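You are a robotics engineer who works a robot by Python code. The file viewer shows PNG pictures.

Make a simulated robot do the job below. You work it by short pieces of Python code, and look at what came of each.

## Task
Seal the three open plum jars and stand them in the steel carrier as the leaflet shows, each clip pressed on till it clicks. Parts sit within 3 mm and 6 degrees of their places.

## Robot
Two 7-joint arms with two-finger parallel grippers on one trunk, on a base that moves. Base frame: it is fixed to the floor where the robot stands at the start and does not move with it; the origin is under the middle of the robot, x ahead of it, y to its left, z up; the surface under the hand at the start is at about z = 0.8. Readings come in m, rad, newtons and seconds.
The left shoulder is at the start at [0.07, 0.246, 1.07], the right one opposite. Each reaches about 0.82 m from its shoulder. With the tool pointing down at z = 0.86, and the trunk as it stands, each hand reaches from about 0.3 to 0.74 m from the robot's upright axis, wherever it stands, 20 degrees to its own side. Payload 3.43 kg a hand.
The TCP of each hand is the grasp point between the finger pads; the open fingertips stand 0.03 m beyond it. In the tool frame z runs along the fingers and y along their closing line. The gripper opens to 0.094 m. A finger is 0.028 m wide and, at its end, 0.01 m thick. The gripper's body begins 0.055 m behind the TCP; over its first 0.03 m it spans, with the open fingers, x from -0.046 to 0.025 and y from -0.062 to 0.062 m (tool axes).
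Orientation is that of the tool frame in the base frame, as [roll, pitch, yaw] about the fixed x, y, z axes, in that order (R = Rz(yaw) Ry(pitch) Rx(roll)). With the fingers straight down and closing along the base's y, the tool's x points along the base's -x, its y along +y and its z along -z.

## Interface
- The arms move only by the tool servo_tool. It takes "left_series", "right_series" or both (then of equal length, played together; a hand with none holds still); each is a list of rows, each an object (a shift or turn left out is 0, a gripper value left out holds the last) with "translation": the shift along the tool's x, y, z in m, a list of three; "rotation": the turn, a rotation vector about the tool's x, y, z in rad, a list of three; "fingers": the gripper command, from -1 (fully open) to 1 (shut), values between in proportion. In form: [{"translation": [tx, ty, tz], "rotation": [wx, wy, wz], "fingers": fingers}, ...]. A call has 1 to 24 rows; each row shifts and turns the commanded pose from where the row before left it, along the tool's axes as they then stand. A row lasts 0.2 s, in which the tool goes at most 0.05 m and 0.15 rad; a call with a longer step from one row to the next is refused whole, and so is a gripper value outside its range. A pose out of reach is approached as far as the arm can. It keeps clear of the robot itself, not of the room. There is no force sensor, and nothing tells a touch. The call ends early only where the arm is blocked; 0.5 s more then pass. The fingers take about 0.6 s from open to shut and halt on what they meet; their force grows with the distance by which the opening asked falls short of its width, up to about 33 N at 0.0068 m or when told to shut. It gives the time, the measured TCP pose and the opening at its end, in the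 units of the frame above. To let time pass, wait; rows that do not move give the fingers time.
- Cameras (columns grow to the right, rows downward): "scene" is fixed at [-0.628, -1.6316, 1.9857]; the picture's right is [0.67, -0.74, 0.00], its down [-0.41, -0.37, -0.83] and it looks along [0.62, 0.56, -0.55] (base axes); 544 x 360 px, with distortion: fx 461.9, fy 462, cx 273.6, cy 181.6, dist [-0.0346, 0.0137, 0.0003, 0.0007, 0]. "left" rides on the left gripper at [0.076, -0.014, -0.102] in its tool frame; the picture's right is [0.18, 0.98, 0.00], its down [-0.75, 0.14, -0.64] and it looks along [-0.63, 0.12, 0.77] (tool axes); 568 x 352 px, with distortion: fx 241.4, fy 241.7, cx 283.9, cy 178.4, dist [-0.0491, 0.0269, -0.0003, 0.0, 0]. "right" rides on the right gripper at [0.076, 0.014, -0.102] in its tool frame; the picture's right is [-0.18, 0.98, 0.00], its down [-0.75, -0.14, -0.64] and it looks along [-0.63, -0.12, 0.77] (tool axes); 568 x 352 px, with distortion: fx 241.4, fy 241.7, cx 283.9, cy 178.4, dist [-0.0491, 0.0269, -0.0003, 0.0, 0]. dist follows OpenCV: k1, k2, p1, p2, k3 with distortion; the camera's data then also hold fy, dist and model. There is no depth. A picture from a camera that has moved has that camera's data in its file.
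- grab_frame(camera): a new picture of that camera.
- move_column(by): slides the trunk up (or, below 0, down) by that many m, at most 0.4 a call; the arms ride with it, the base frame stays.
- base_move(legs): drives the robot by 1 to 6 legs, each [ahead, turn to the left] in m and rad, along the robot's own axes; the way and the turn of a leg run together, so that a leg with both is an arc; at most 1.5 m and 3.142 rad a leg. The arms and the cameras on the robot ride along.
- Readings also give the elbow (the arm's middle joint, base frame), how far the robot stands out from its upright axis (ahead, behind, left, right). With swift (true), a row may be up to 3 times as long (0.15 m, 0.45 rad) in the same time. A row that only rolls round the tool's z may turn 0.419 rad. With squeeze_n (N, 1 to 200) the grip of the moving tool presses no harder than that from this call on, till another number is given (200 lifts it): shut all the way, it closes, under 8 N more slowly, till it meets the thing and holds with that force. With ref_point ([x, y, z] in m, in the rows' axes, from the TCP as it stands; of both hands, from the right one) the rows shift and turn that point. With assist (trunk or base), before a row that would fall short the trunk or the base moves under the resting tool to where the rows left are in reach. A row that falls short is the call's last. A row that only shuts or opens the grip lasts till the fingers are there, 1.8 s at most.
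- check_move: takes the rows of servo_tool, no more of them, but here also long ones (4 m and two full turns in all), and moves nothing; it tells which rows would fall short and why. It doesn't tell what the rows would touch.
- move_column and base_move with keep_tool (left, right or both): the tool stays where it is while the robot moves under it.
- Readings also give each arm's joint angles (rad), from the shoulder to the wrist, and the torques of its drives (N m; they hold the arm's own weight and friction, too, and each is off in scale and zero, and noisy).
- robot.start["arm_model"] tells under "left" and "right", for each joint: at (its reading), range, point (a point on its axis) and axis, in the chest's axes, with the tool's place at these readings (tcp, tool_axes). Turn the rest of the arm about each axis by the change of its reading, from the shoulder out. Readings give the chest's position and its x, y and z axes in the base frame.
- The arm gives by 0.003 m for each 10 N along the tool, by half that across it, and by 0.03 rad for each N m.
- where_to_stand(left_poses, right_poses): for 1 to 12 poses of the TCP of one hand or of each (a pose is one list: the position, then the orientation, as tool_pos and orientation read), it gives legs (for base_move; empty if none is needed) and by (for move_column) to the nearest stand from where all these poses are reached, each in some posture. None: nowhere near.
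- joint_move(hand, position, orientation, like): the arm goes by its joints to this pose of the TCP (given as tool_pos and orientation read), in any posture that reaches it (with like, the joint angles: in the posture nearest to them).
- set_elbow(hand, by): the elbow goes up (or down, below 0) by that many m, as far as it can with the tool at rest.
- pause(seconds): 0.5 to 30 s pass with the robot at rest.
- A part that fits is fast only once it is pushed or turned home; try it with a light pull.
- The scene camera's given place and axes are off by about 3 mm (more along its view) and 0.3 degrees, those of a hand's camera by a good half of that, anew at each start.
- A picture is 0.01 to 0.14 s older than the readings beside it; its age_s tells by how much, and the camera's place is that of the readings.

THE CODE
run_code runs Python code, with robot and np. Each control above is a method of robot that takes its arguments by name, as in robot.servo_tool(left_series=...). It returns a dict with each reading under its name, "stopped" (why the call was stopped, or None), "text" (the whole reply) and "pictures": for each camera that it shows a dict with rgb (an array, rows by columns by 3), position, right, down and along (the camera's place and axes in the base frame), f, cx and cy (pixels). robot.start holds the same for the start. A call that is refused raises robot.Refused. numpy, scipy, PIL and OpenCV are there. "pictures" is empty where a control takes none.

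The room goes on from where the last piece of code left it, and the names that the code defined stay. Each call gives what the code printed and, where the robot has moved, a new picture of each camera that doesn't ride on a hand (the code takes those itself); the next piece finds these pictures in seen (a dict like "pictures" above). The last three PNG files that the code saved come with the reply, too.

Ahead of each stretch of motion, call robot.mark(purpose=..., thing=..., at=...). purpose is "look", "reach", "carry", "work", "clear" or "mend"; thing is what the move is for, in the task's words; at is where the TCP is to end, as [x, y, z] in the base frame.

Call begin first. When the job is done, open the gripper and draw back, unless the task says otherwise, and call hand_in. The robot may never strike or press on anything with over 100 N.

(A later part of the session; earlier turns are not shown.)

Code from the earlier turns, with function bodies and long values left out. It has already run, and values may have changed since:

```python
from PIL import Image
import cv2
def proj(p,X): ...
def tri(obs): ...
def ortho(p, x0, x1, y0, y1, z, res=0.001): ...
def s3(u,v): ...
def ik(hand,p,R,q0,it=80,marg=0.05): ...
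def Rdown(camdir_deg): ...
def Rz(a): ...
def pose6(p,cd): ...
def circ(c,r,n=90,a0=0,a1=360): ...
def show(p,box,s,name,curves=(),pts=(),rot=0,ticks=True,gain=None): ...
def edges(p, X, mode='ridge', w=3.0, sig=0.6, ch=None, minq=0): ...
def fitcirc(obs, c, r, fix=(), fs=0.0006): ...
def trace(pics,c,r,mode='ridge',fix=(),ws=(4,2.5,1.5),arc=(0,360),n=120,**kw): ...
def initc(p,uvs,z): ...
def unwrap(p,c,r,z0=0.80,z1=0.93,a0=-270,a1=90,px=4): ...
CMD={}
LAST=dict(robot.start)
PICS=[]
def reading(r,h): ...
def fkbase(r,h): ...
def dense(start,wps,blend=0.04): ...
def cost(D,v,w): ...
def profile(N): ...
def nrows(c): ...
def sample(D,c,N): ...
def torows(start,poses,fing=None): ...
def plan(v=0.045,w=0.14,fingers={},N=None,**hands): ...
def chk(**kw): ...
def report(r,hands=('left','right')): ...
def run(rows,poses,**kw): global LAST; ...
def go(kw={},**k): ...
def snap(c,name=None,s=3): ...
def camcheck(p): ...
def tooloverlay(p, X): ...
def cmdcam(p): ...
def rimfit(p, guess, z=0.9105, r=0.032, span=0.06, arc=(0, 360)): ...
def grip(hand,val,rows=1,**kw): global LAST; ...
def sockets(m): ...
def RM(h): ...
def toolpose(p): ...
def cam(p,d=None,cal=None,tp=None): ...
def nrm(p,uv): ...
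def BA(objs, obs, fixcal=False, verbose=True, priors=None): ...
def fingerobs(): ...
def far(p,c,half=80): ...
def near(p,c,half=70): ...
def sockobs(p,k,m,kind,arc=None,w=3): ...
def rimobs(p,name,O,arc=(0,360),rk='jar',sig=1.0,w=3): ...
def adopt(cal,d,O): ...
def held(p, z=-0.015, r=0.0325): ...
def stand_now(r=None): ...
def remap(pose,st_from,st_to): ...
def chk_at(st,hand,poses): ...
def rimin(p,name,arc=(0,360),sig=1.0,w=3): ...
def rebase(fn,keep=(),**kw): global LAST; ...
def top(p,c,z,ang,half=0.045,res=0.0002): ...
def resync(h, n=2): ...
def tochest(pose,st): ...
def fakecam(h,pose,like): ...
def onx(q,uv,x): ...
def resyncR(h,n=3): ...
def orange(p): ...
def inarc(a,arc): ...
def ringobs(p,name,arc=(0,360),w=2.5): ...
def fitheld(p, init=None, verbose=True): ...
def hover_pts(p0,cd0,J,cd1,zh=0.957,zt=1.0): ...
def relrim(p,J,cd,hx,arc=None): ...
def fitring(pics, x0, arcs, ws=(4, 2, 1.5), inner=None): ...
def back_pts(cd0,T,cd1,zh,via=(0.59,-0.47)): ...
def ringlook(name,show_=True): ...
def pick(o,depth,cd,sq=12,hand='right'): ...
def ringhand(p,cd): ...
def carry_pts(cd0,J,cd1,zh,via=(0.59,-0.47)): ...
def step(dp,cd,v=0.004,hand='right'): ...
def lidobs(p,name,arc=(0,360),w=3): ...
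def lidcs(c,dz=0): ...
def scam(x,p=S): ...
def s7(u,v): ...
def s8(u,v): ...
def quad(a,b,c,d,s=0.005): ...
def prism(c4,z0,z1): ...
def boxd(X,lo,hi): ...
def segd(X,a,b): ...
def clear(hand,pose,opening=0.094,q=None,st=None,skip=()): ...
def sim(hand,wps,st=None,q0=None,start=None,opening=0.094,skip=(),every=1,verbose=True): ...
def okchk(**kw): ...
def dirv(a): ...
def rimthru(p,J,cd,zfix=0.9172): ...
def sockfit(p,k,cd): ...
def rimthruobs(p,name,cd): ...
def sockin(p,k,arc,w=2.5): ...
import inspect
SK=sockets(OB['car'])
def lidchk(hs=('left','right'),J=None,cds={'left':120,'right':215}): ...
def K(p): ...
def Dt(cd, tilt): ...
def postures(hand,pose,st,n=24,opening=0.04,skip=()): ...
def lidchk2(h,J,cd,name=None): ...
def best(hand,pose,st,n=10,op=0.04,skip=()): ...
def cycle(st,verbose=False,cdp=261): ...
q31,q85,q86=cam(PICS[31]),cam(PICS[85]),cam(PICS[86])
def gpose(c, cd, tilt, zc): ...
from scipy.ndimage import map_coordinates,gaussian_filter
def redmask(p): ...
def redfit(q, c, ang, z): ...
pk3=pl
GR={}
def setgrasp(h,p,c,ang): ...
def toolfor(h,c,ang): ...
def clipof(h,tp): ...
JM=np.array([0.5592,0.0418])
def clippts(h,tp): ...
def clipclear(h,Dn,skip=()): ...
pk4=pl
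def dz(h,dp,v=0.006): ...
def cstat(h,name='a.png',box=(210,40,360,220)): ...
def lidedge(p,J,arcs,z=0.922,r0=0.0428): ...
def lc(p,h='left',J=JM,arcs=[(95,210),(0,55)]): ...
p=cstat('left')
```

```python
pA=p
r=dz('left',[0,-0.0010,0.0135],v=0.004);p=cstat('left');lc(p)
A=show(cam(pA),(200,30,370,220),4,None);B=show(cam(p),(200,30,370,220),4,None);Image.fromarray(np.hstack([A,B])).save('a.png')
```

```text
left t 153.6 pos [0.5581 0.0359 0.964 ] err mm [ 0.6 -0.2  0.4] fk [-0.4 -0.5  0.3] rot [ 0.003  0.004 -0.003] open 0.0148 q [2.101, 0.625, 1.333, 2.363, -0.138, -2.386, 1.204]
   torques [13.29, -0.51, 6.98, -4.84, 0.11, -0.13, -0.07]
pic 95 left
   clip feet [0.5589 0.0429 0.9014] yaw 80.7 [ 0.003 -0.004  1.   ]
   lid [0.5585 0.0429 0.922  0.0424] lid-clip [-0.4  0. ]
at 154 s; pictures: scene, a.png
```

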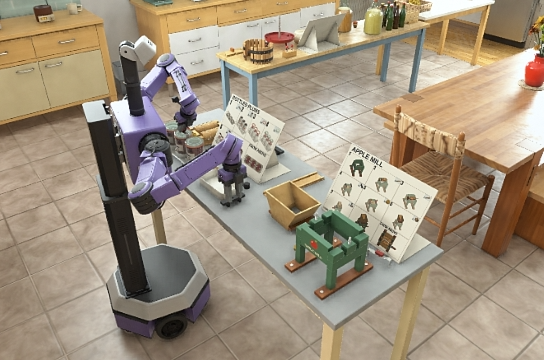

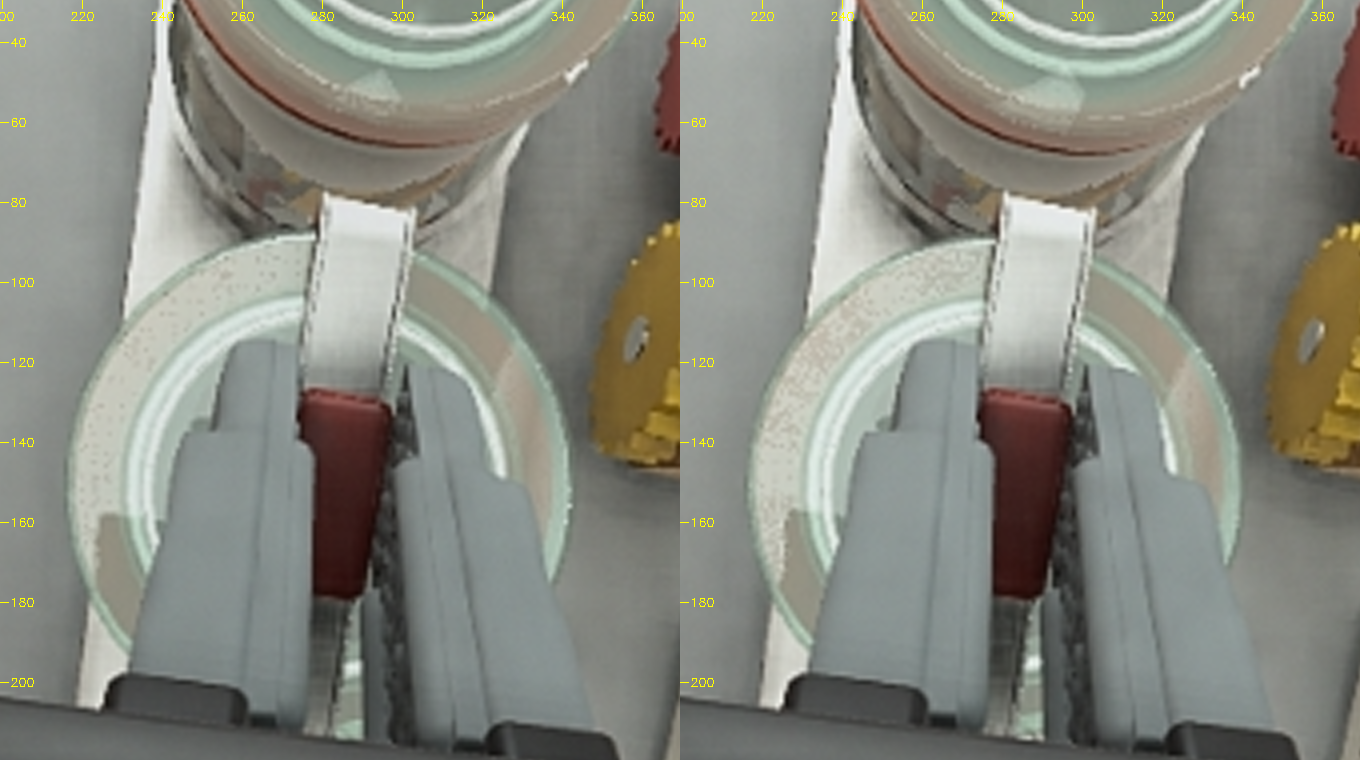

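```python
def whitefit(p,J,arcs,z=0.9253):
    q=cam(p);x=np.array([*J,z,0.0298])
    for w in (2,1.5,1.2):
        ob=[(q,edges(q,circ(x[:3],x[3],24,*a),'ridge',w,sig=0.6,ch=[1,0,0])[0]) for a in arcs]
        x,e=fitcirc(ob,x[:3],x[3],'r')
    return x,e,ob
for i in (92,93,94,95):
    x,e,ob=whitefit(PICS[i],[0.558,0.0425],[(105,195),(-10,20),(45,60)]);t,Rr=cam(PICS[i])['tool'];cz=t+Rr@[-0.014,0,0.03];c,M=clipof('left',(t,Rr))
    print(i,np.round(x,4),round(e*1e3,2),'corner above white ring %.1f mm'%((cz[2]-x[2])*1e3),'feet below %.1f'%((x[2]-c[2])*1e3))
    if i==94: show(cam(PICS[i]),(215,80,350,200),8,'a.png',pts=np.vstack([o[1] for o in ob]))
print('foot top',tri([(q85,(284.3,32.7)),(q31,(293,194.0))]))
# leaflet drawing of the clip, rectified
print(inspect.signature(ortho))
BL=np.array([0.688,-0.003,0.802]);BR=np.array([0.613,-0.415,0.802]);TL=np.array([0.835,-0.03,1.063])
ex=(BR-BL)/np.linalg.norm(BR-BL);ey=(TL-BL)/np.linalg.norm(TL-BL)
def leaf(p,x0,x1,y0,y1,s=0.0002):
    xs=np.arange(x0,x1,s);ys=np.arange(y1,y0,-s);X=BL+xs[None,:,None]*ex+ys[:,None,None]*ey
    uv=proj(cam(p),X.reshape(-1,3)).reshape(len(ys),len(xs),2).astype(np.float32)
    return cv2.remap(p['rgb'],uv[...,0],uv[...,1],cv2.INTER_CUBIC)
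for i,p_ in enumerate(PICS):
    if p_['cam']=='scene':continue
    q=cam(p_);X=BL+0.09*ex+0.095*ey;v=X-q['position'];uv=proj(q,X)
    if 0<uv[0]<568 and 0<uv[1]<300 and np.linalg.norm(v)<0.33:print(i,p_['cam'],np.round(uv),'%.2f'%np.linalg.norm(v),end='; ')
Image.fromarray(leaf(PICS[84],0.0,0.27,0.0,0.13)).save('b.png')
```

```text
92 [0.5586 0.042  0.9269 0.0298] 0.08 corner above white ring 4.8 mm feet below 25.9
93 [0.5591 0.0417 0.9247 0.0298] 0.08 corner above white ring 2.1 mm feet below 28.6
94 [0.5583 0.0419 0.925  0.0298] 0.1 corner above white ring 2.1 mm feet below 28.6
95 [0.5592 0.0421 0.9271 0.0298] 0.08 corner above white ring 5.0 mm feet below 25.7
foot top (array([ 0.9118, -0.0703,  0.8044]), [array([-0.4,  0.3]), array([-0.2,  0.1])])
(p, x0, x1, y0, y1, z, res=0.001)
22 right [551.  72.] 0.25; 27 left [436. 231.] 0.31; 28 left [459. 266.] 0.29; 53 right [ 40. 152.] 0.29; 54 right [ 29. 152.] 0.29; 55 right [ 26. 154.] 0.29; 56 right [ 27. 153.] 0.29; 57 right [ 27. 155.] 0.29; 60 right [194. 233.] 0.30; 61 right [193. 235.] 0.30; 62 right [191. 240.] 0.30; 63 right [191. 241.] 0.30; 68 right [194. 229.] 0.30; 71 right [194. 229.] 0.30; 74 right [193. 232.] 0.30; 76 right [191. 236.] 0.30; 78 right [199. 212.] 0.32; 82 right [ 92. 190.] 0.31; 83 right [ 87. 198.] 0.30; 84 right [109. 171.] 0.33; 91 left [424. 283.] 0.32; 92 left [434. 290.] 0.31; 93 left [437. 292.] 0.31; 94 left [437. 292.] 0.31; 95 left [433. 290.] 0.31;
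at 154 s; pictures: a.png, b.png
```

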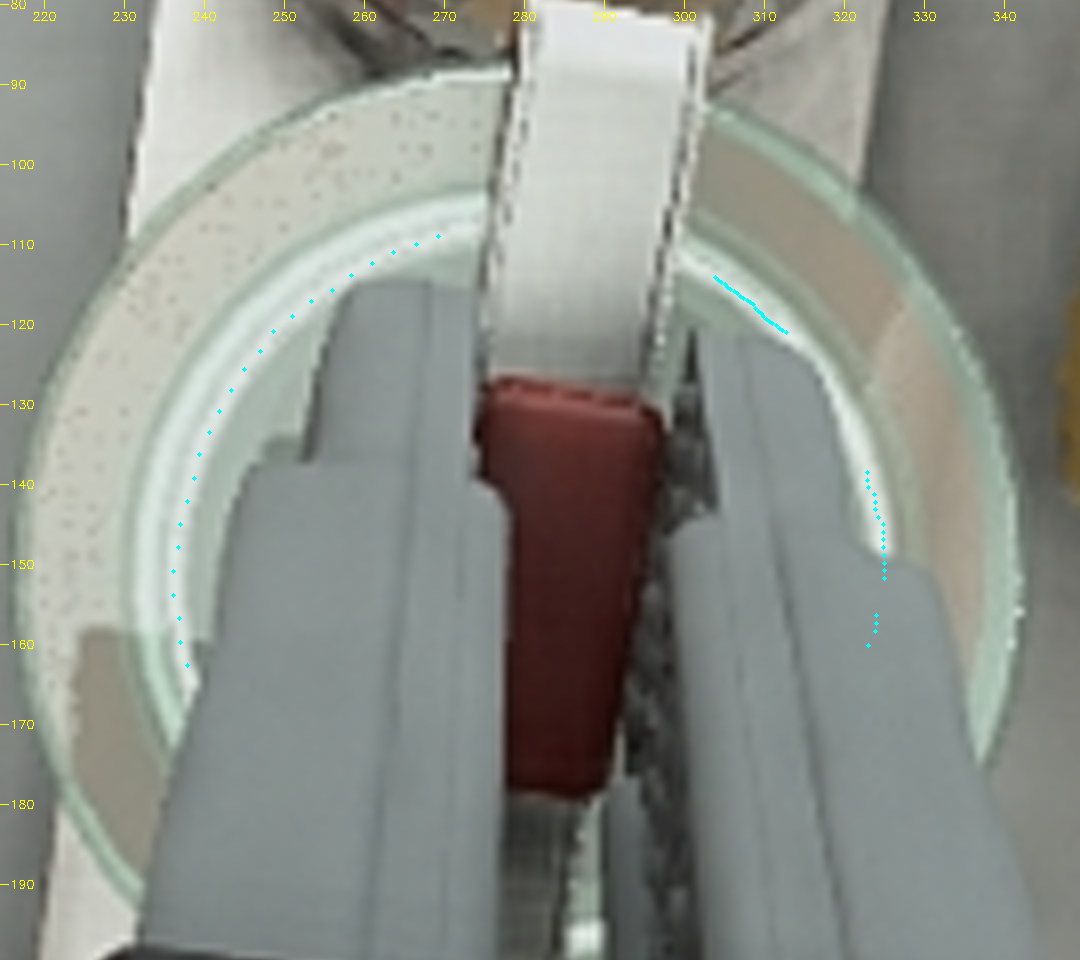

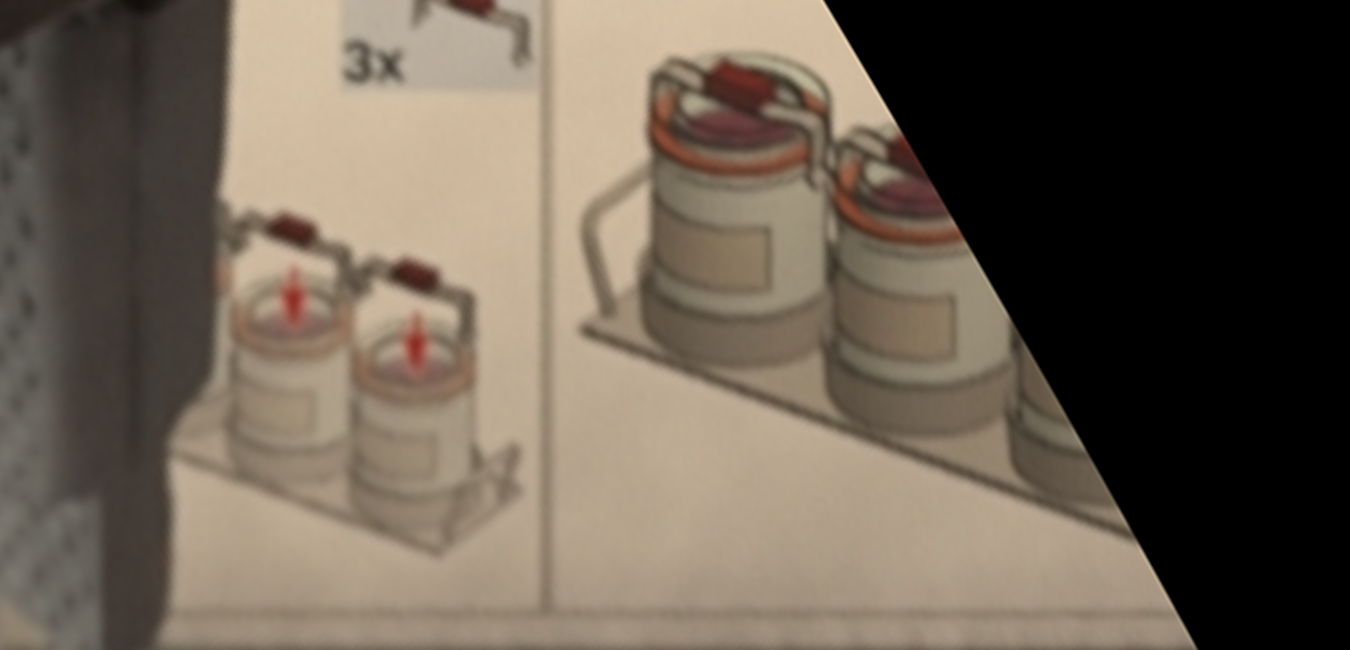

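```python
robot.mark(purpose='mend',thing='first clip',at=[0.5575,0.0355,0.963])
r=dz('left',[-0.0002,0,-0.0048],v=0.004);pB=cstat('left',None)
r=grip('left',0.48);pC=cstat('left',None)
A=show(cam(pB),(250,65,320,220),6,None);B=show(cam(pC),(250,65,320,220),6,None);Image.fromarray(np.hstack([A,B])).save('a.png')
def endrow(p,cols=(286,298),rows=(72,90)):
    g=p['rgb'].astype(float).mean(2);out=[]
    for c in range(*cols):
        s=np.arange(rows[0],rows[1],0.05);f=map_coordinates(g,[s,np.full_like(s,c)],order=3);out.append(s[np.argmax(np.gradient(f))])
    return np.mean(out)
for p_ in (pk3,pk4,pA,pB,pC):
    m=redmask(p_);s=np.arange(120,140,0.05);a=np.mean([s[np.argmax(np.gradient(map_coordinates(m,[s,np.full_like(s,c)],order=3)))] for c in range(280,292)])
    s=np.arange(170,190,0.05);b=np.mean([s[np.argmin(np.gradient(map_coordinates(m,[s,np.full_like(s,c)],order=3)))] for c in range(280,286)])
    print(p_['id'],'end %.2f red %.2f %.2f'%(endrow(p_),a,b))
```

```text
left t 154.6 pos [0.5565 0.0366 0.9603] err mm [-0.8  0.5  1.5] fk [-0.7 -0.6  1.5] rot [ 0.004  0.004 -0.003] open 0.0148 q [2.089, 0.623, 1.332, 2.368, -0.157, -2.379, 1.206]
   torques [13.11, 0.07, 6.47, -4.89, 0.1, 0.09, -0.1]
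pic 96 left
   clip feet [0.5582 0.0429 0.8968] yaw 80.6 [ 0.002 -0.003  1.   ]
left t 155.2 pos [0.5562 0.0362 0.9603] err mm [-1.1  0.1  1.5] fk [-1.3 -0.6  1.1] rot [ 0.003  0.001 -0.003] open 0.0251 q [2.089, 0.62, 1.33, 2.367, -0.155, -2.379, 1.206]
pic 97 left
   clip feet [0.5578 0.0428 0.8967] yaw 80.6 [ 0.001 -0.004  1.   ]
89 end 80.51 red 128.32 179.10
90 end 80.45 red 127.87 178.53
94 end 80.40 red 127.99 178.60
96 end 80.40 red 127.98 178.60
97 end 80.40 red 127.67 178.36
at 155 s; pictures: scene, a.png
```

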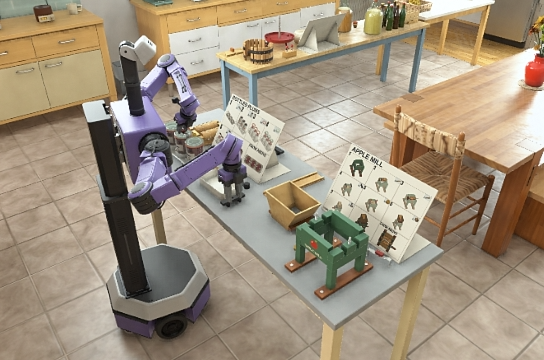

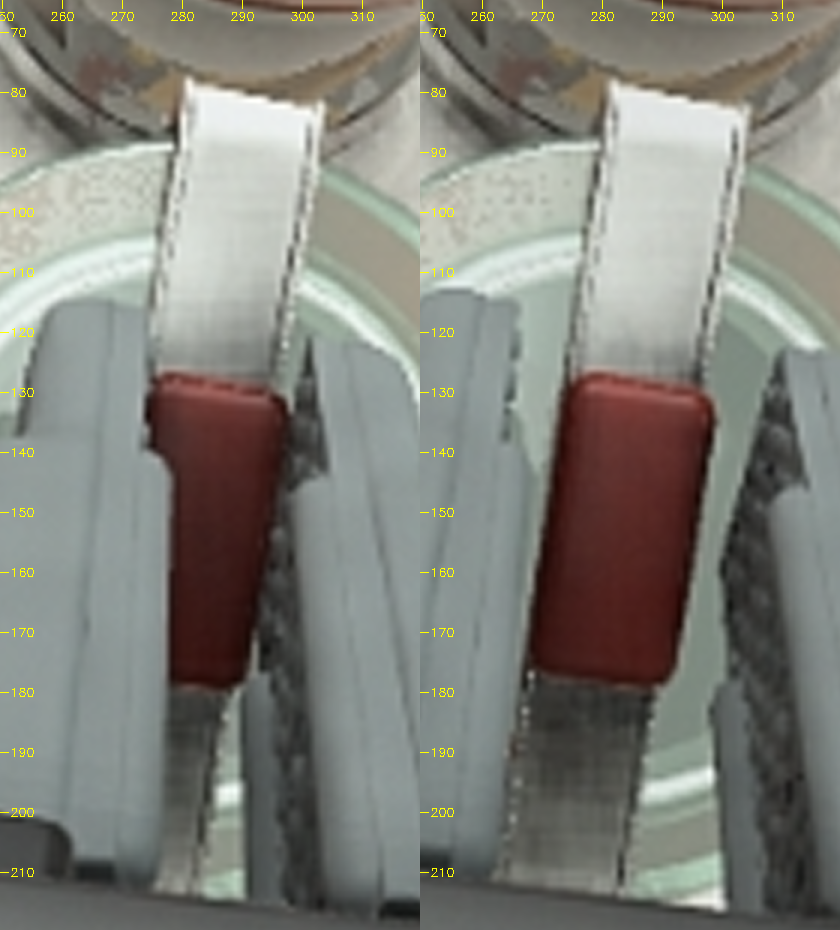

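```python
r=dz('left',[0.0004,-0.0004,0.0040],v=0.004)
r=grip('left',1);pD=cstat('left',None)
c,M=clipof('left',cam(pC)['tool']);setgrasp('left',pD,c,80.6);print(GR['left'][0]);z0=CMD['left'][0][2];e0=LAST['left_tool_pos'][2]-z0
robot.mark(purpose='work',thing='first clip',at=[0.5575,0.0355,0.960])
r=dz('left',[0,0.0012,-0.0115],v=0.004);p=cstat('left');pE=p
```

```text
left t 156.1 pos [0.5564 0.0357 0.9637] err mm [-1.3  0.   0.9] fk [-2.  -0.5  0.4] rot [ 0.003  0.002 -0.004] open 0.0248 q [2.101, 0.62, 1.332, 2.365, -0.143, -2.379, 1.203]
   torques [14.13, 0.1, 7.31, -5.04, 0.06, -0.08, -0.14]
left t 156.7 pos [0.5567 0.0354 0.9637] err mm [-1.  -0.3  0.9] fk [-1.5 -0.9  0.5] rot [ 0.003  0.002 -0.004] open 0.0147 q [2.101, 0.62, 1.332, 2.363, -0.143, -2.379, 1.203]
pic 98 left
   clip feet [0.5572 0.0421 0.8996] yaw 80.7 [ 0.003 -0.003  1.   ]
[-0.0291  0.0004  0.0603]
left t 158.0 pos [0.557  0.0344 0.9603] err mm [-0.7 -2.5  9. ] fk [-1.2 -1.   8.6] rot [ 0.009 -0.006 -0.004] open 0.0148 q [2.096, 0.611, 1.321, 2.361, -0.161, -2.375, 1.204]
   torques [5.2, -1.54, 0.85, -2.79, -0.3, 1.28, -0.17]
pic 99 left
   clip feet [0.5594 0.0432 0.8941] yaw 80.6 [-0.009 -0.007  1.   ]
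at 158 s; pictures: scene, a.png
```

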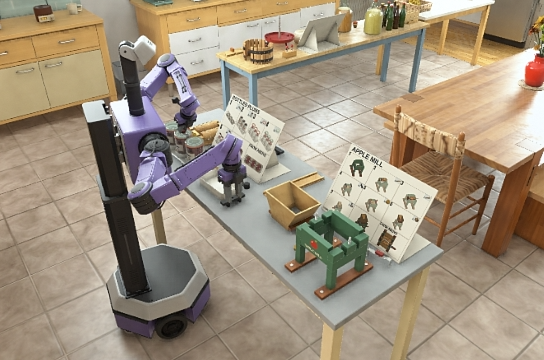

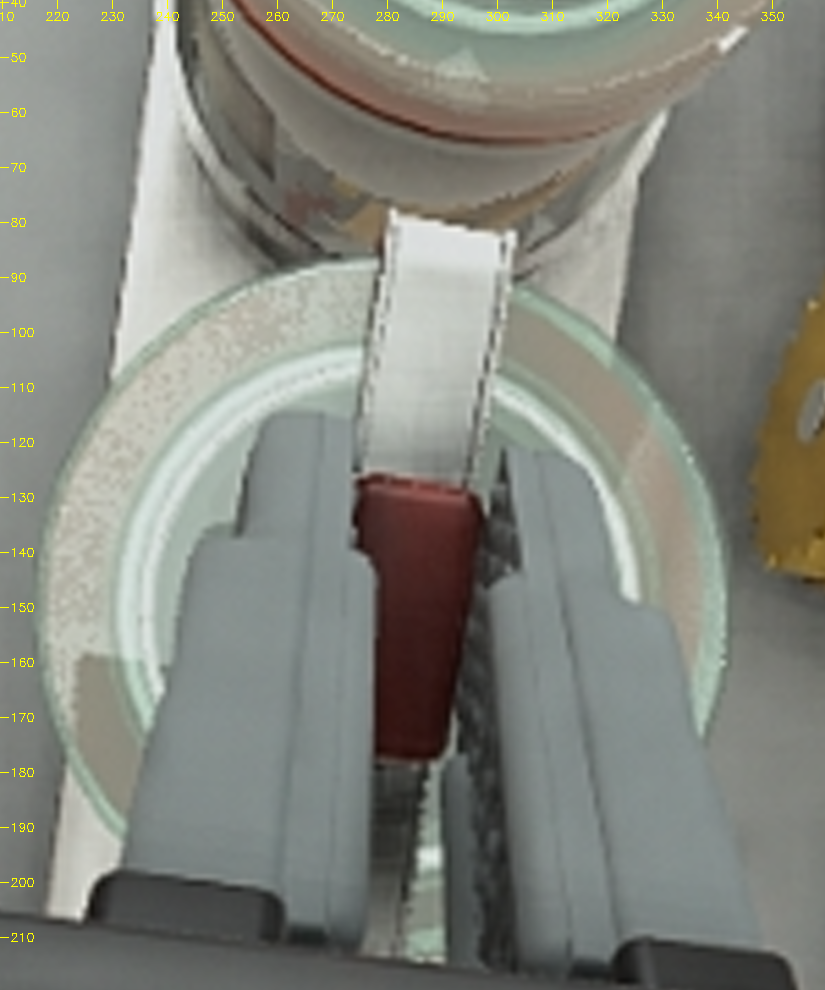

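```python
def cm(p_):
    m=redmask(p_);s=np.arange(120,140,0.05);a=np.mean([s[np.argmax(np.gradient(map_coordinates(m,[s,np.full_like(s,c)],order=3)))] for c in range(280,292)])
    s=np.arange(170,190,0.05);b=np.mean([s[np.argmin(np.gradient(map_coordinates(m,[s,np.full_like(s,c)],order=3)))] for c in range(280,286)])
    x,e,ob=lidedge(p_,JM,[(95,210),(0,55)]);t=cam(p_)['tool'][0]
    print(p_['id'],'end %.2f red %.2f %.2f len %.2f'%(endrow(p_),a,b,b-a),'lid r/dist %.4f'%(x[3]/(cam(p_)['position'][2]-0.922)))
for p_ in (pA,pB,pC,pD,pE):cm(p_)
A=show(cam(pD),(250,65,320,220),6,None);B=show(cam(pE),(250,65,320,220),6,None);Image.fromarray(np.hstack([A,B])).save('a.png')
```

```text
94 end 80.40 red 127.99 178.60 len 50.61 lid r/dist 0.2556
96 end 80.40 red 127.98 178.60 len 50.62 lid r/dist 0.2549
97 end 80.40 red 127.67 178.36 len 50.68 lid r/dist 0.2556
98 end 81.37 red 127.65 177.31 len 49.66 lid r/dist 0.2509
99 end 80.39 red 126.98 177.27 len 50.29 lid r/dist 0.2549
at 158 s; pictures: a.png
```

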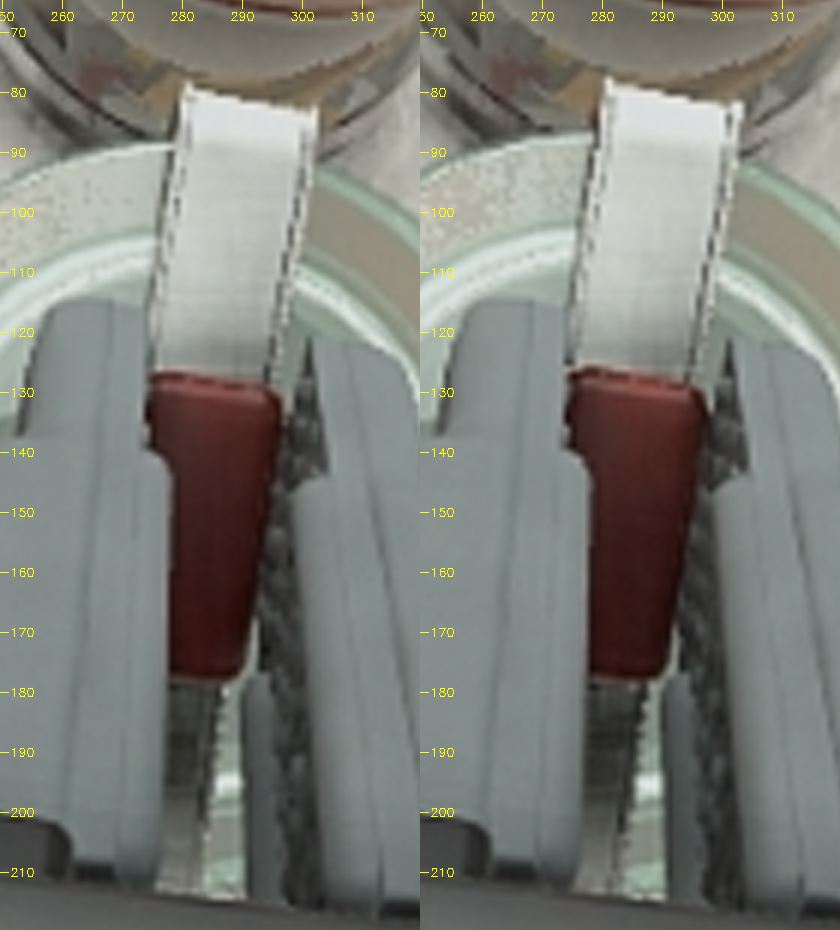

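```python
robot.mark(purpose='reach',thing='red grip of the first clip',at=[0.558,0.038,0.975])
r=dz('left',[0,-0.0015,0.0075],v=0.008)
r=grip('left',0.5)
r=dz('left',[0.0006,0.0030,0.0165],v=0.01);p=cstat('left');pF=p
q=cam(p);c,L_,W_,A_=redfit(q,[0.5583,0.042],np.radians(80.7),0.937);t,Rr=q['tool'];cz=t+Rr@[-0.014,0,0.03];print('red',c,L_,W_,A_,'corner',cz);lc(p)
```

```text
left t 158.9 pos [0.5571 0.0345 0.9603] err mm [-0.6 -0.9  1.5] fk [0.5 0.6 0.9] rot [ 0.008 -0.002 -0.004] open 0.0147 q [2.103, 0.611, 1.319, 2.363, -0.159, -2.37, 1.199]
   torques [11.96, -0.44, 6.02, -5.25, -0.02, 0.23, -0.19]
left t 159.5 pos [0.5571 0.0343 0.9603] err mm [-0.6 -1.1  1.5] fk [0.2 0.2 1.1] rot [ 0.003  0.002 -0.005] open 0.0241 q [2.098, 0.616, 1.323, 2.363, -0.161, -2.367, 1.194]
left t 160.8 pos [0.5583 0.0373 0.9757] err mm [ 0.  -1.1  0.4] fk [0.5 0.4 0.4] rot [ 0.001  0.002 -0.004] open 0.0241 q [2.149, 0.635, 1.335, 2.361, -0.091, -2.4, 1.19]
   torques [13.69, 0.08, 7.25, -5.32, 0.13, -0.13, -0.12]
pic 100 left
   clip feet [0.5602 0.0457 0.9088] yaw 80.6 [0.001 0.001 1.   ]
red [0.5597 0.0424 0.937 ] 0.031159286894141436 0.015018056520235768 81.98165288494685 corner [0.5593 0.0425 0.9425]
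   lid [0.5598 0.0425 0.922  0.0424] lid-clip [-0.4 -3.2]
at 161 s; pictures: scene, a.png
```

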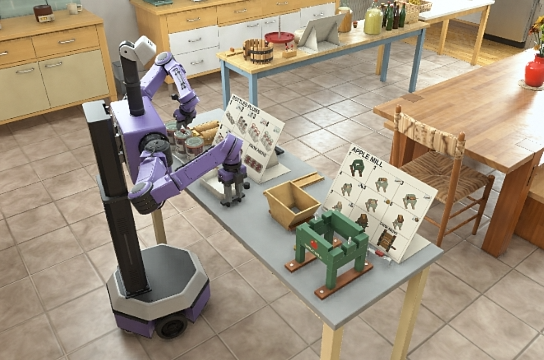

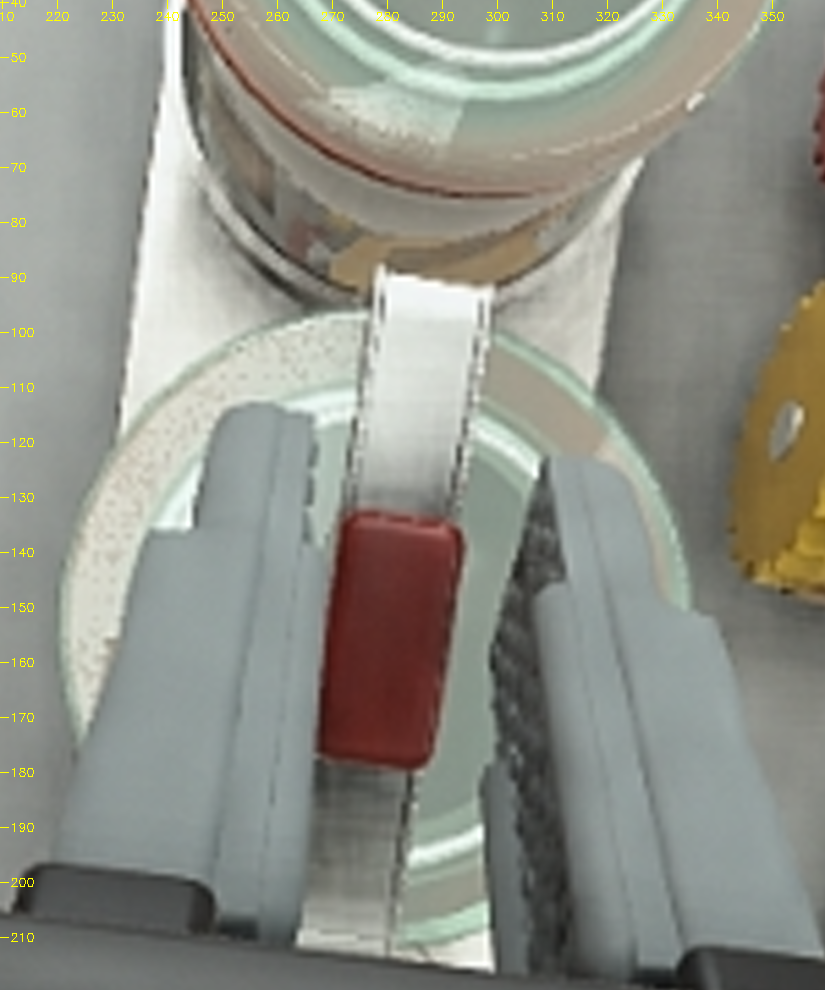

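```python
def redlen(p,c,ang,z,ys=np.linspace(-0.004,0.001,6)):
    q=cam(p);m=redmask(q);c=np.array([*c[:2],z]);u=np.array([np.cos(ang),np.sin(ang),0]);v=np.array([-u[1],u[0],0])
    def cross(o,dv):
        s=np.linspace(0.010,0.022,240);uv=proj(q,o+s[:,None]*dv);f=map_coordinates(m,[uv[:,1],uv[:,0]],order=3);return s[np.argmin(np.gradient(f))]
    a=np.mean([cross(c+y*v,u) for y in ys]);b=np.mean([cross(c+y*v,-u) for y in ys]);return a+b,(a-b)/2
for i in (86,88,89):print(i,redlen(PICS[i],[0.905,-0.1149],np.radians(262.2),0.8375))
for i in (93,94,96,97,98,99,100):
    L_,o_=redlen(PICS[i],[0.5585,0.0424],np.radians(80.7),0.937);x,e,ob=lidedge(PICS[i],JM,[(95,210),(0,55)]);print(i,'%.5f %.4f'%(L_,o_),'lid r %.5f'%x[3],'ratio %.4f'%(L_/x[3]),'camz %.4f'%cam(PICS[i])['position'][2])
```

```text
86 (np.float64(0.03146443514644351), np.float64(-0.00017573221757322122))
88 (np.float64(0.031397489539748955), np.float64(-0.00018410041841004053))
89 (np.float64(0.030694560669456063), np.float64(8.368200836820095e-05))
93 0.03047 0.0002 lid r 0.04196 ratio 0.7261 camz 1.0865
94 0.03123 -0.0002 lid r 0.04211 ratio 0.7417 camz 1.0867
96 0.03074 0.0008 lid r 0.04212 ratio 0.7300 camz 1.0872
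97 0.03119 0.0004 lid r 0.04221 ratio 0.7389 camz 1.0871
98 0.03126 -0.0000 lid r 0.04218 ratio 0.7412 camz 1.0901
99 0.03035 0.0009 lid r 0.04218 ratio 0.7195 camz 1.0875
100 0.03087 0.0004 lid r 0.04239 ratio 0.7283 camz 1.1023
at 161 s; pictures: none, as the robot has not moved
```

```python
robot.mark(purpose='work',thing='first clip',at=[0.5585,0.0375,0.968])
r=grip('left',1)
r=dz('left',[0.0003,0.0004,-0.0095],v=0.004)
e=LAST['left_tool_pos'][2]-CMD['left'][0][2];print('give',e)
if e>0.002:
    d_=0.0125-e
    r=dz('left',[0,0.26*d_,-d_],v=0.003)
p=cstat('left');pG=p
```

```text
left t 161.5 pos [0.5584 0.0371 0.9758] err mm [ 0.1 -1.3  0.5] fk [0.8 0.5 0.3] rot [ 0.002  0.003 -0.004] open 0.0 q [2.15, 0.635, 1.333, 2.36, -0.091, -2.4, 1.19]
left t 162.7 pos [0.5576 0.036  0.9732] err mm [-1.  -2.8  7.4] fk [-0.3 -0.8  8.2] rot [ 0.002 -0.002 -0.002] open 0.0 q [2.143, 0.632, 1.33, 2.361, -0.106, -2.395, 1.192]
   torques [7.34, -1.15, 1.28, -2.71, -0.15, 1.15, -0.17]
give 0.0074097036079604495
left t 163.6 pos [0.5574 0.0359 0.9731] err mm [-1.2 -4.2 12.4] fk [-1.3 -1.9 12.7] rot [ 0.007 -0.007 -0.006] open 0.0 q [2.145, 0.625, 1.325, 2.358, -0.108, -2.395, 1.19]
   torques [2.56, -1.44, -1.79, -1.38, -0.39, 1.97, -0.1]
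pic 101 left
   clip feet [0.5603 0.0452 0.9071] yaw 80.4 [-0.01  -0.004  1.   ]
at 164 s; pictures: scene, a.png
```

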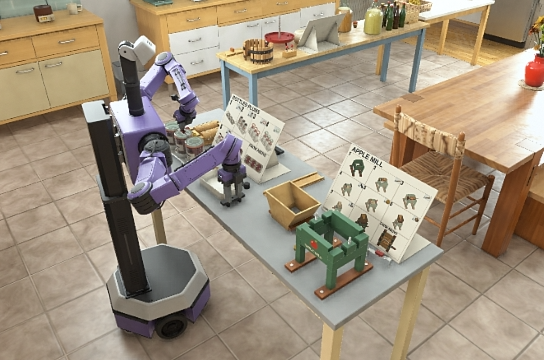

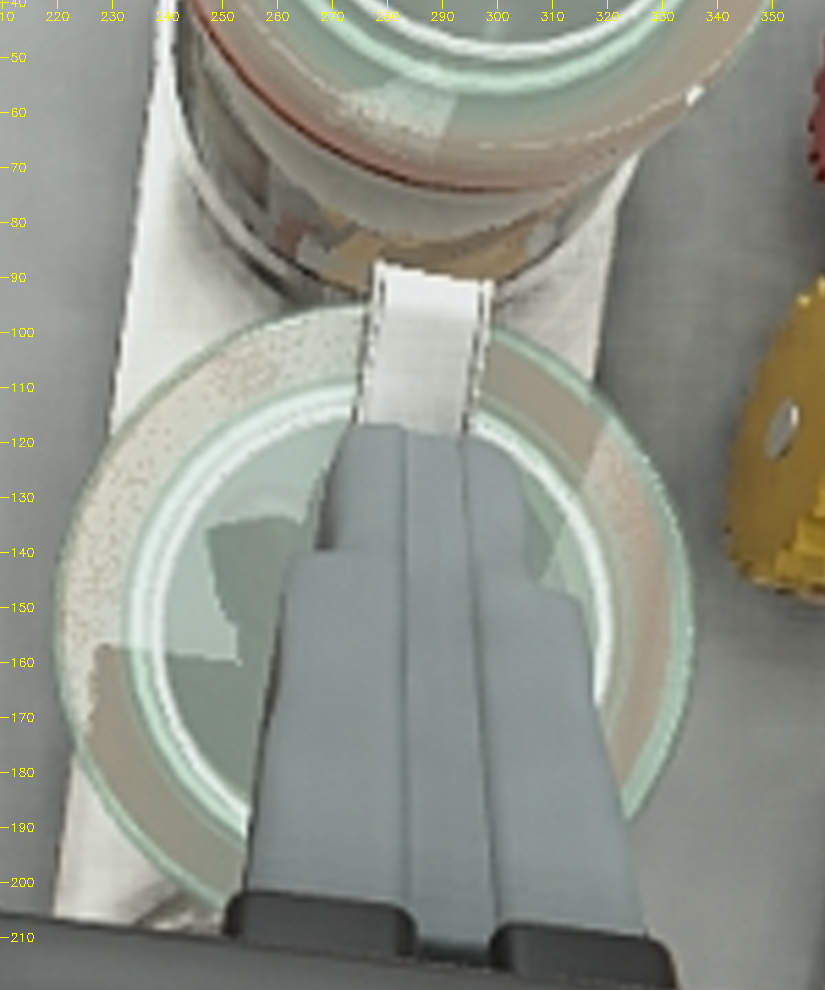

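```python
r=dz('left',[0.0003,0.0012,-0.0035],v=0.003);p=cstat('left',None);pH=p
for p_ in (pG,pH):
    x,e,ob=lidedge(p_,JM,[(95,210),(-30,55)]);print(p_['id'],endrow(p_,(284,295),(80,98)),'lid r/dist %.4f'%(x[3]/(cam(p_)['position'][2]-0.922)))
```

```text
left t 164.7 pos [0.5569 0.0364 0.9733] err mm [-2.  -4.9 16.1] fk [-1.  -4.  17.9] rot [ 0.01  -0.009 -0.009] open 0.0001 q [2.164, 0.618, 1.319, 2.358, -0.101, -2.388, 1.183]
STOPPED stopped in row 3 (left hand): the arm was blocked; the commanded pose is now the measured one
   torques [11.86, 0.73, 5.81, -5.17, -0.24, -0.14, -0.08]
pic 102 left
   clip feet [0.5602 0.0449 0.9082] yaw 80.3 [-0.012 -0.009  1.   ]
101 89.49090909090854 lid r/dist 0.2367
102 88.84090909090858 lid r/dist 0.2373
at 165 s; pictures: scene
```

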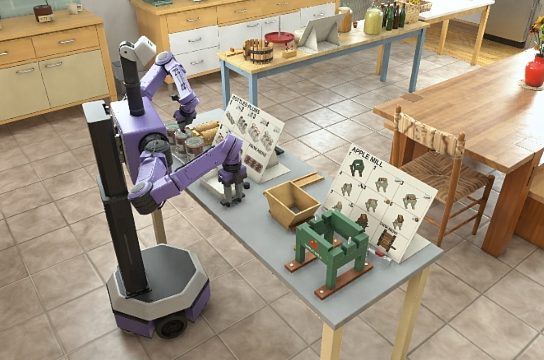

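```python
Rw=CMD['left'][1]
CMD['left']=reading(LAST,'left');p0=CMD['left'][0];print(p0)
robot.mark(purpose='reach',thing='red grip of the first clip',at=[0.5575,0.035,0.9635])
r=go(left=[(p0+[0.0006,-0.0008,0.003],Rw)],v=0.006)
r=grip('left',0.5)
r=dz('left',[0,-0.0012,-0.0125],v=0.008)
p=cstat('left');lc(p);print(cam(p)['tool'][0])
```

```text
[0.5569 0.0364 0.9733]
left t 165.6 pos [0.5606 0.0358 0.9759] err mm [ 3.1  0.2 -0.4] fk [2.5 1.1 0.4] rot [-0.002  0.006  0.003] open 0.0 q [2.161, 0.637, 1.323, 2.353, -0.099, -2.384, 1.171]
left t 166.1 pos [0.5606 0.0356 0.9763] err mm [ 3.1  0.  -0. ] fk [2.5 1.1 0.6] rot [-0.002  0.006  0.005] open 0.0229 q [2.162, 0.637, 1.323, 2.353, -0.099, -2.384, 1.169]
left t 167.5 pos [0.56   0.0338 0.9631] err mm [ 2.5 -0.6 -0.7] fk [ 2.9  0.7 -0.1] rot [-0.002  0.005  0.002] open 0.0229 q [2.121, 0.628, 1.314, 2.358, -0.157, -2.36, 1.171]
   torques [12.54, -0.32, 6.84, -4.89, 0.08, -0.07, -0.15]
pic 103 left
   clip feet [0.562  0.0417 0.8969] yaw 80.9 [0.002 0.006 1.   ]
   lid [0.5606 0.0417 0.922  0.042 ] lid-clip [-1.4  0. ]
[0.5606 0.0349 0.9635]
at 168 s; pictures: scene, a.png
```

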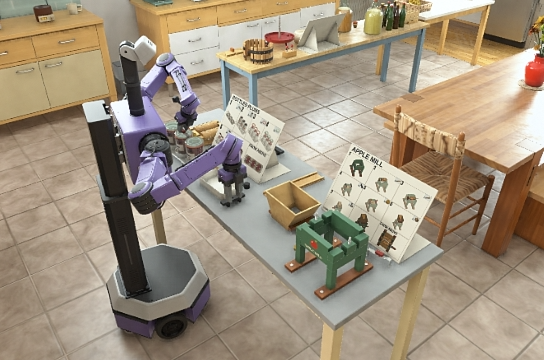

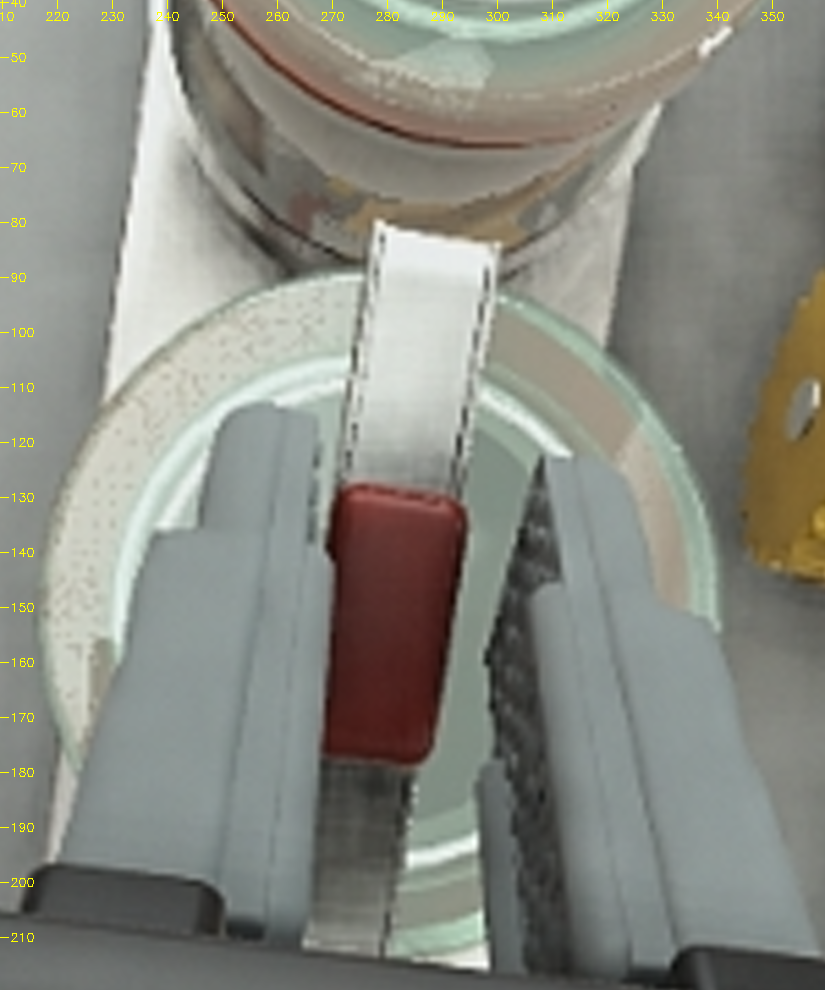

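```python
CMD['left']=(CMD['left'][0]+[0.0024,0,0],CMD['left'][1])
r=go(left=[(CMD['left'][0]+[-0.0021,0.0004,0],Rw)],v=0.006,fingers={'left':0.6})
r=grip('left',1);pI=cstat('left',None);print(LAST['left_joint torques'])
robot.mark(purpose='work',thing='first clip (light pull)',at=[0.558,0.035,0.967])
r=dz('left',[0,0,0.005],v=0.003);pJ=cstat('left',None)
for p_ in (pI,pJ):cm(p_)
A=show(cam(pI),(200,30,370,220),4,None);B=show(cam(pJ),(200,30,370,220),4,None);Image.fromarray(np.hstack([A,B])).save('a.png')
```

```text
left t 168.4 pos [0.5584 0.0342 0.964 ] err mm [ 0.6 -0.6  0.2] fk [ 0.3 -0.1 -0.5] rot [-0.002  0.005  0.002] open 0.0189 q [2.121, 0.623, 1.316, 2.361, -0.157, -2.353, 1.173]
left t 168.9 pos [0.5583 0.0341 0.964 ] err mm [ 0.5 -0.7  0.2] fk [ 0.3 -0.1 -0.4] rot [-0.002  0.005  0.004] open 0.0147 q [2.121, 0.623, 1.316, 2.361, -0.157, -2.353, 1.173]
pic 104 left
   clip feet [0.56   0.0419 0.8967] yaw 81.0 [0.002 0.006 1.   ]
[12.9, -0.29, 7.28, -4.87, 0.04, -0.06, -0.14]
left t 170.0 pos [0.5594 0.0355 0.9657] err mm [ 1.6  0.7 -3.1] fk [ 0.6  1.5 -2.3] rot [-0.003  0.006  0.003] open 0.0146 q [2.115, 0.632, 1.328, 2.361, -0.141, -2.372, 1.189]
   torques [15.98, -0.09, 9.59, -4.7, 0.34, -0.34, -0.04]
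pic 105 left
   clip feet [0.5607 0.0425 0.8996] yaw 81.0 [0.004 0.007 1.   ]
104 end 81.75 red 128.07 177.28 len 49.22 lid r/dist 0.2505
105 end 81.76 red 128.09 177.33 len 49.23 lid r/dist 0.2502
at 170 s; pictures: scene, a.png
```

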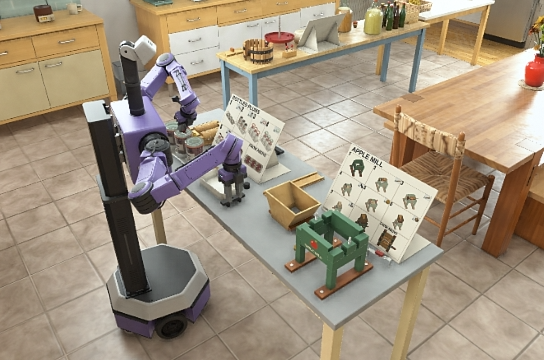

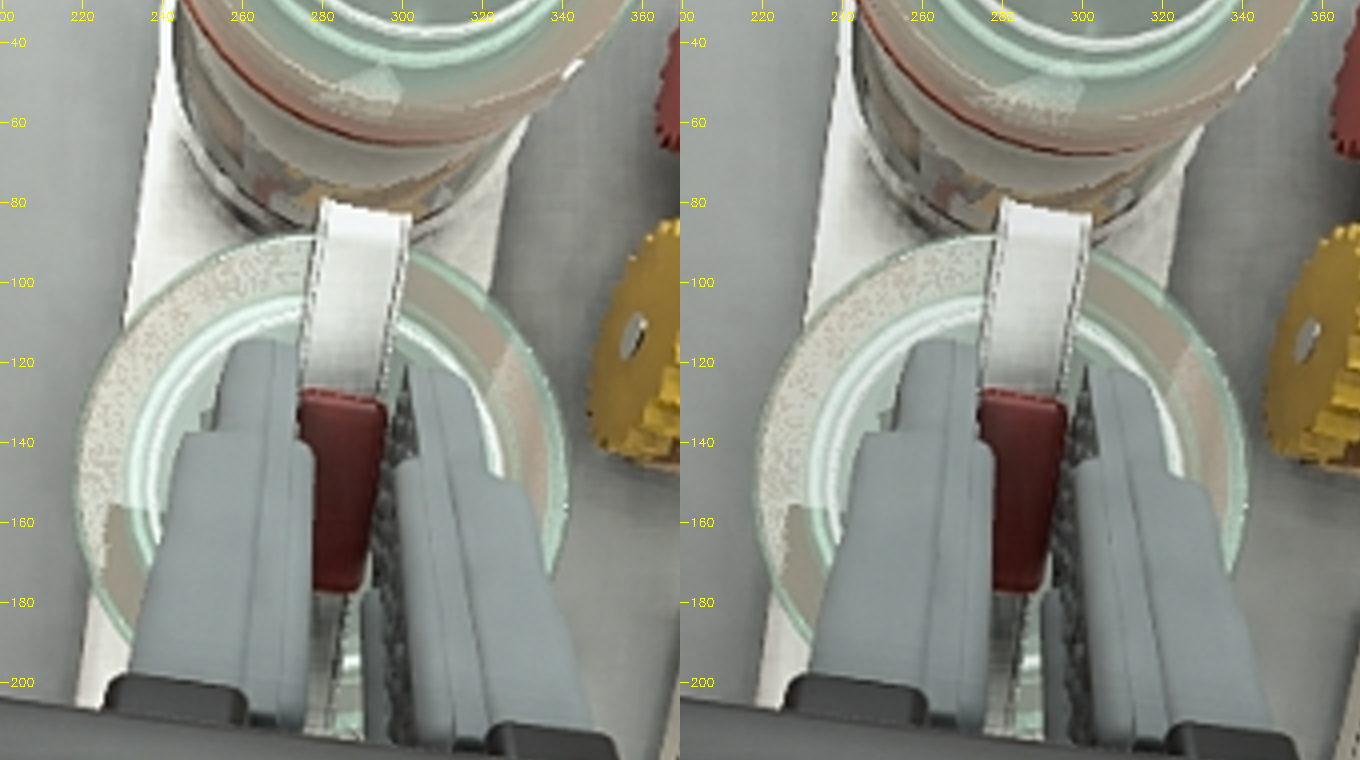

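```python
def leftlid(p):
    q=cam(p);x=np.array([0.5765,0.1454,0.9253,0.0298])
    for w in (3,2,1.2):
        ob=[(q,edges(q,circ(x[:3],x[3],60,170,350),'ridge',w,sig=0.6,ch=[1,0,0])[0])]
        x,e=fitcirc(ob,x[:3],x[3],'rz')
    return x,e
for i in (90,91,92,93,94,95,97,100,101,103,104,105):
    a,e=leftlid(PICS[i]);x,e2,ob=lidedge(PICS[i],JM,[(95,210),(0,55)]);print(i,np.round(a[:2],4),round(e*1e3,2),np.round(x[:2],4),'mid-left',np.round((x[:2]-a[:2])*1e3,1))
print('sockets',np.round((SK[1]-SK[0])*1e3,1))
```

```text
90 [0.5755 0.1457] 0.08 [0.5582 0.0425] mid-left [ -17.3 -103.2]
91 [0.5757 0.1462] 0.08 [0.5584 0.043 ] mid-left [ -17.4 -103.3]
92 [0.5753 0.1462] 0.06 [0.5578 0.0429] mid-left [ -17.6 -103.3]
93 [0.5758 0.1454] 0.06 [0.5582 0.0424] mid-left [ -17.6 -103. ]
94 [0.5753 0.1458] 0.06 [0.5574 0.0425] mid-left [ -17.8 -103.3]
95 [0.5762 0.1466] 0.07 [0.5585 0.0429] mid-left [ -17.7 -103.6]
97 [0.5759 0.1462] 0.07 [0.5584 0.0427] mid-left [ -17.6 -103.5]
100 [0.5762 0.1459] 0.07 [0.5598 0.0425] mid-left [ -16.4 -103.4]
101 [0.5761 0.1459] 0.07 [0.5592 0.0425] mid-left [ -16.9 -103.4]
103 [0.5761 0.1451] 0.07 [0.5606 0.0417] mid-left [ -15.6 -103.4]
104 [0.5764 0.1457] 0.06 [0.5597 0.042 ] mid-left [ -16.7 -103.7]
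105 [0.5765 0.1456] 0.06 [0.5606 0.0426] mid-left [ -15.8 -103. ]
sockets [ -17.2 -106.6    0. ]
at 170 s; pictures: none, as the robot has not moved
```

```python
robot.mark(purpose='carry',thing='middle jar back onto its socket floor',at=[0.5572,0.0348,0.9635])
p0=CMD['left'][0]
r=go(left=[(p0+[-0.0024,-0.0008,-0.0003],Rw,0.0005),(p0+[-0.0018,0.0,-0.0052],Rw)],v=0.0025)
p=cstat('left',None);a,e=leftlid(p);x,e2,ob=lidedge(p,JM,[(95,210),(0,55)]);print('mid-left',np.round((x[:2]-a[:2])*1e3,1),LAST['left_joint torques'])
```

```text
left t 171.3 pos [0.5571 0.0361 0.9631] err mm [ 1.1  1.3 -0.5] fk [-0.4  1.   0. ] rot [-0.003  0.005  0.002] open 0.0146 q [2.107, 0.625, 1.328, 2.367, -0.154, -2.361, 1.19]
pic 106 left
   clip feet [0.5582 0.0428 0.8967] yaw 80.9 [0.002 0.006 1.   ]
mid-left [ -18.1 -103.3] [13.77, 0.55, 6.68, -4.32, 0.33, 0.03, -0.11]
at 171 s; pictures: scene
```

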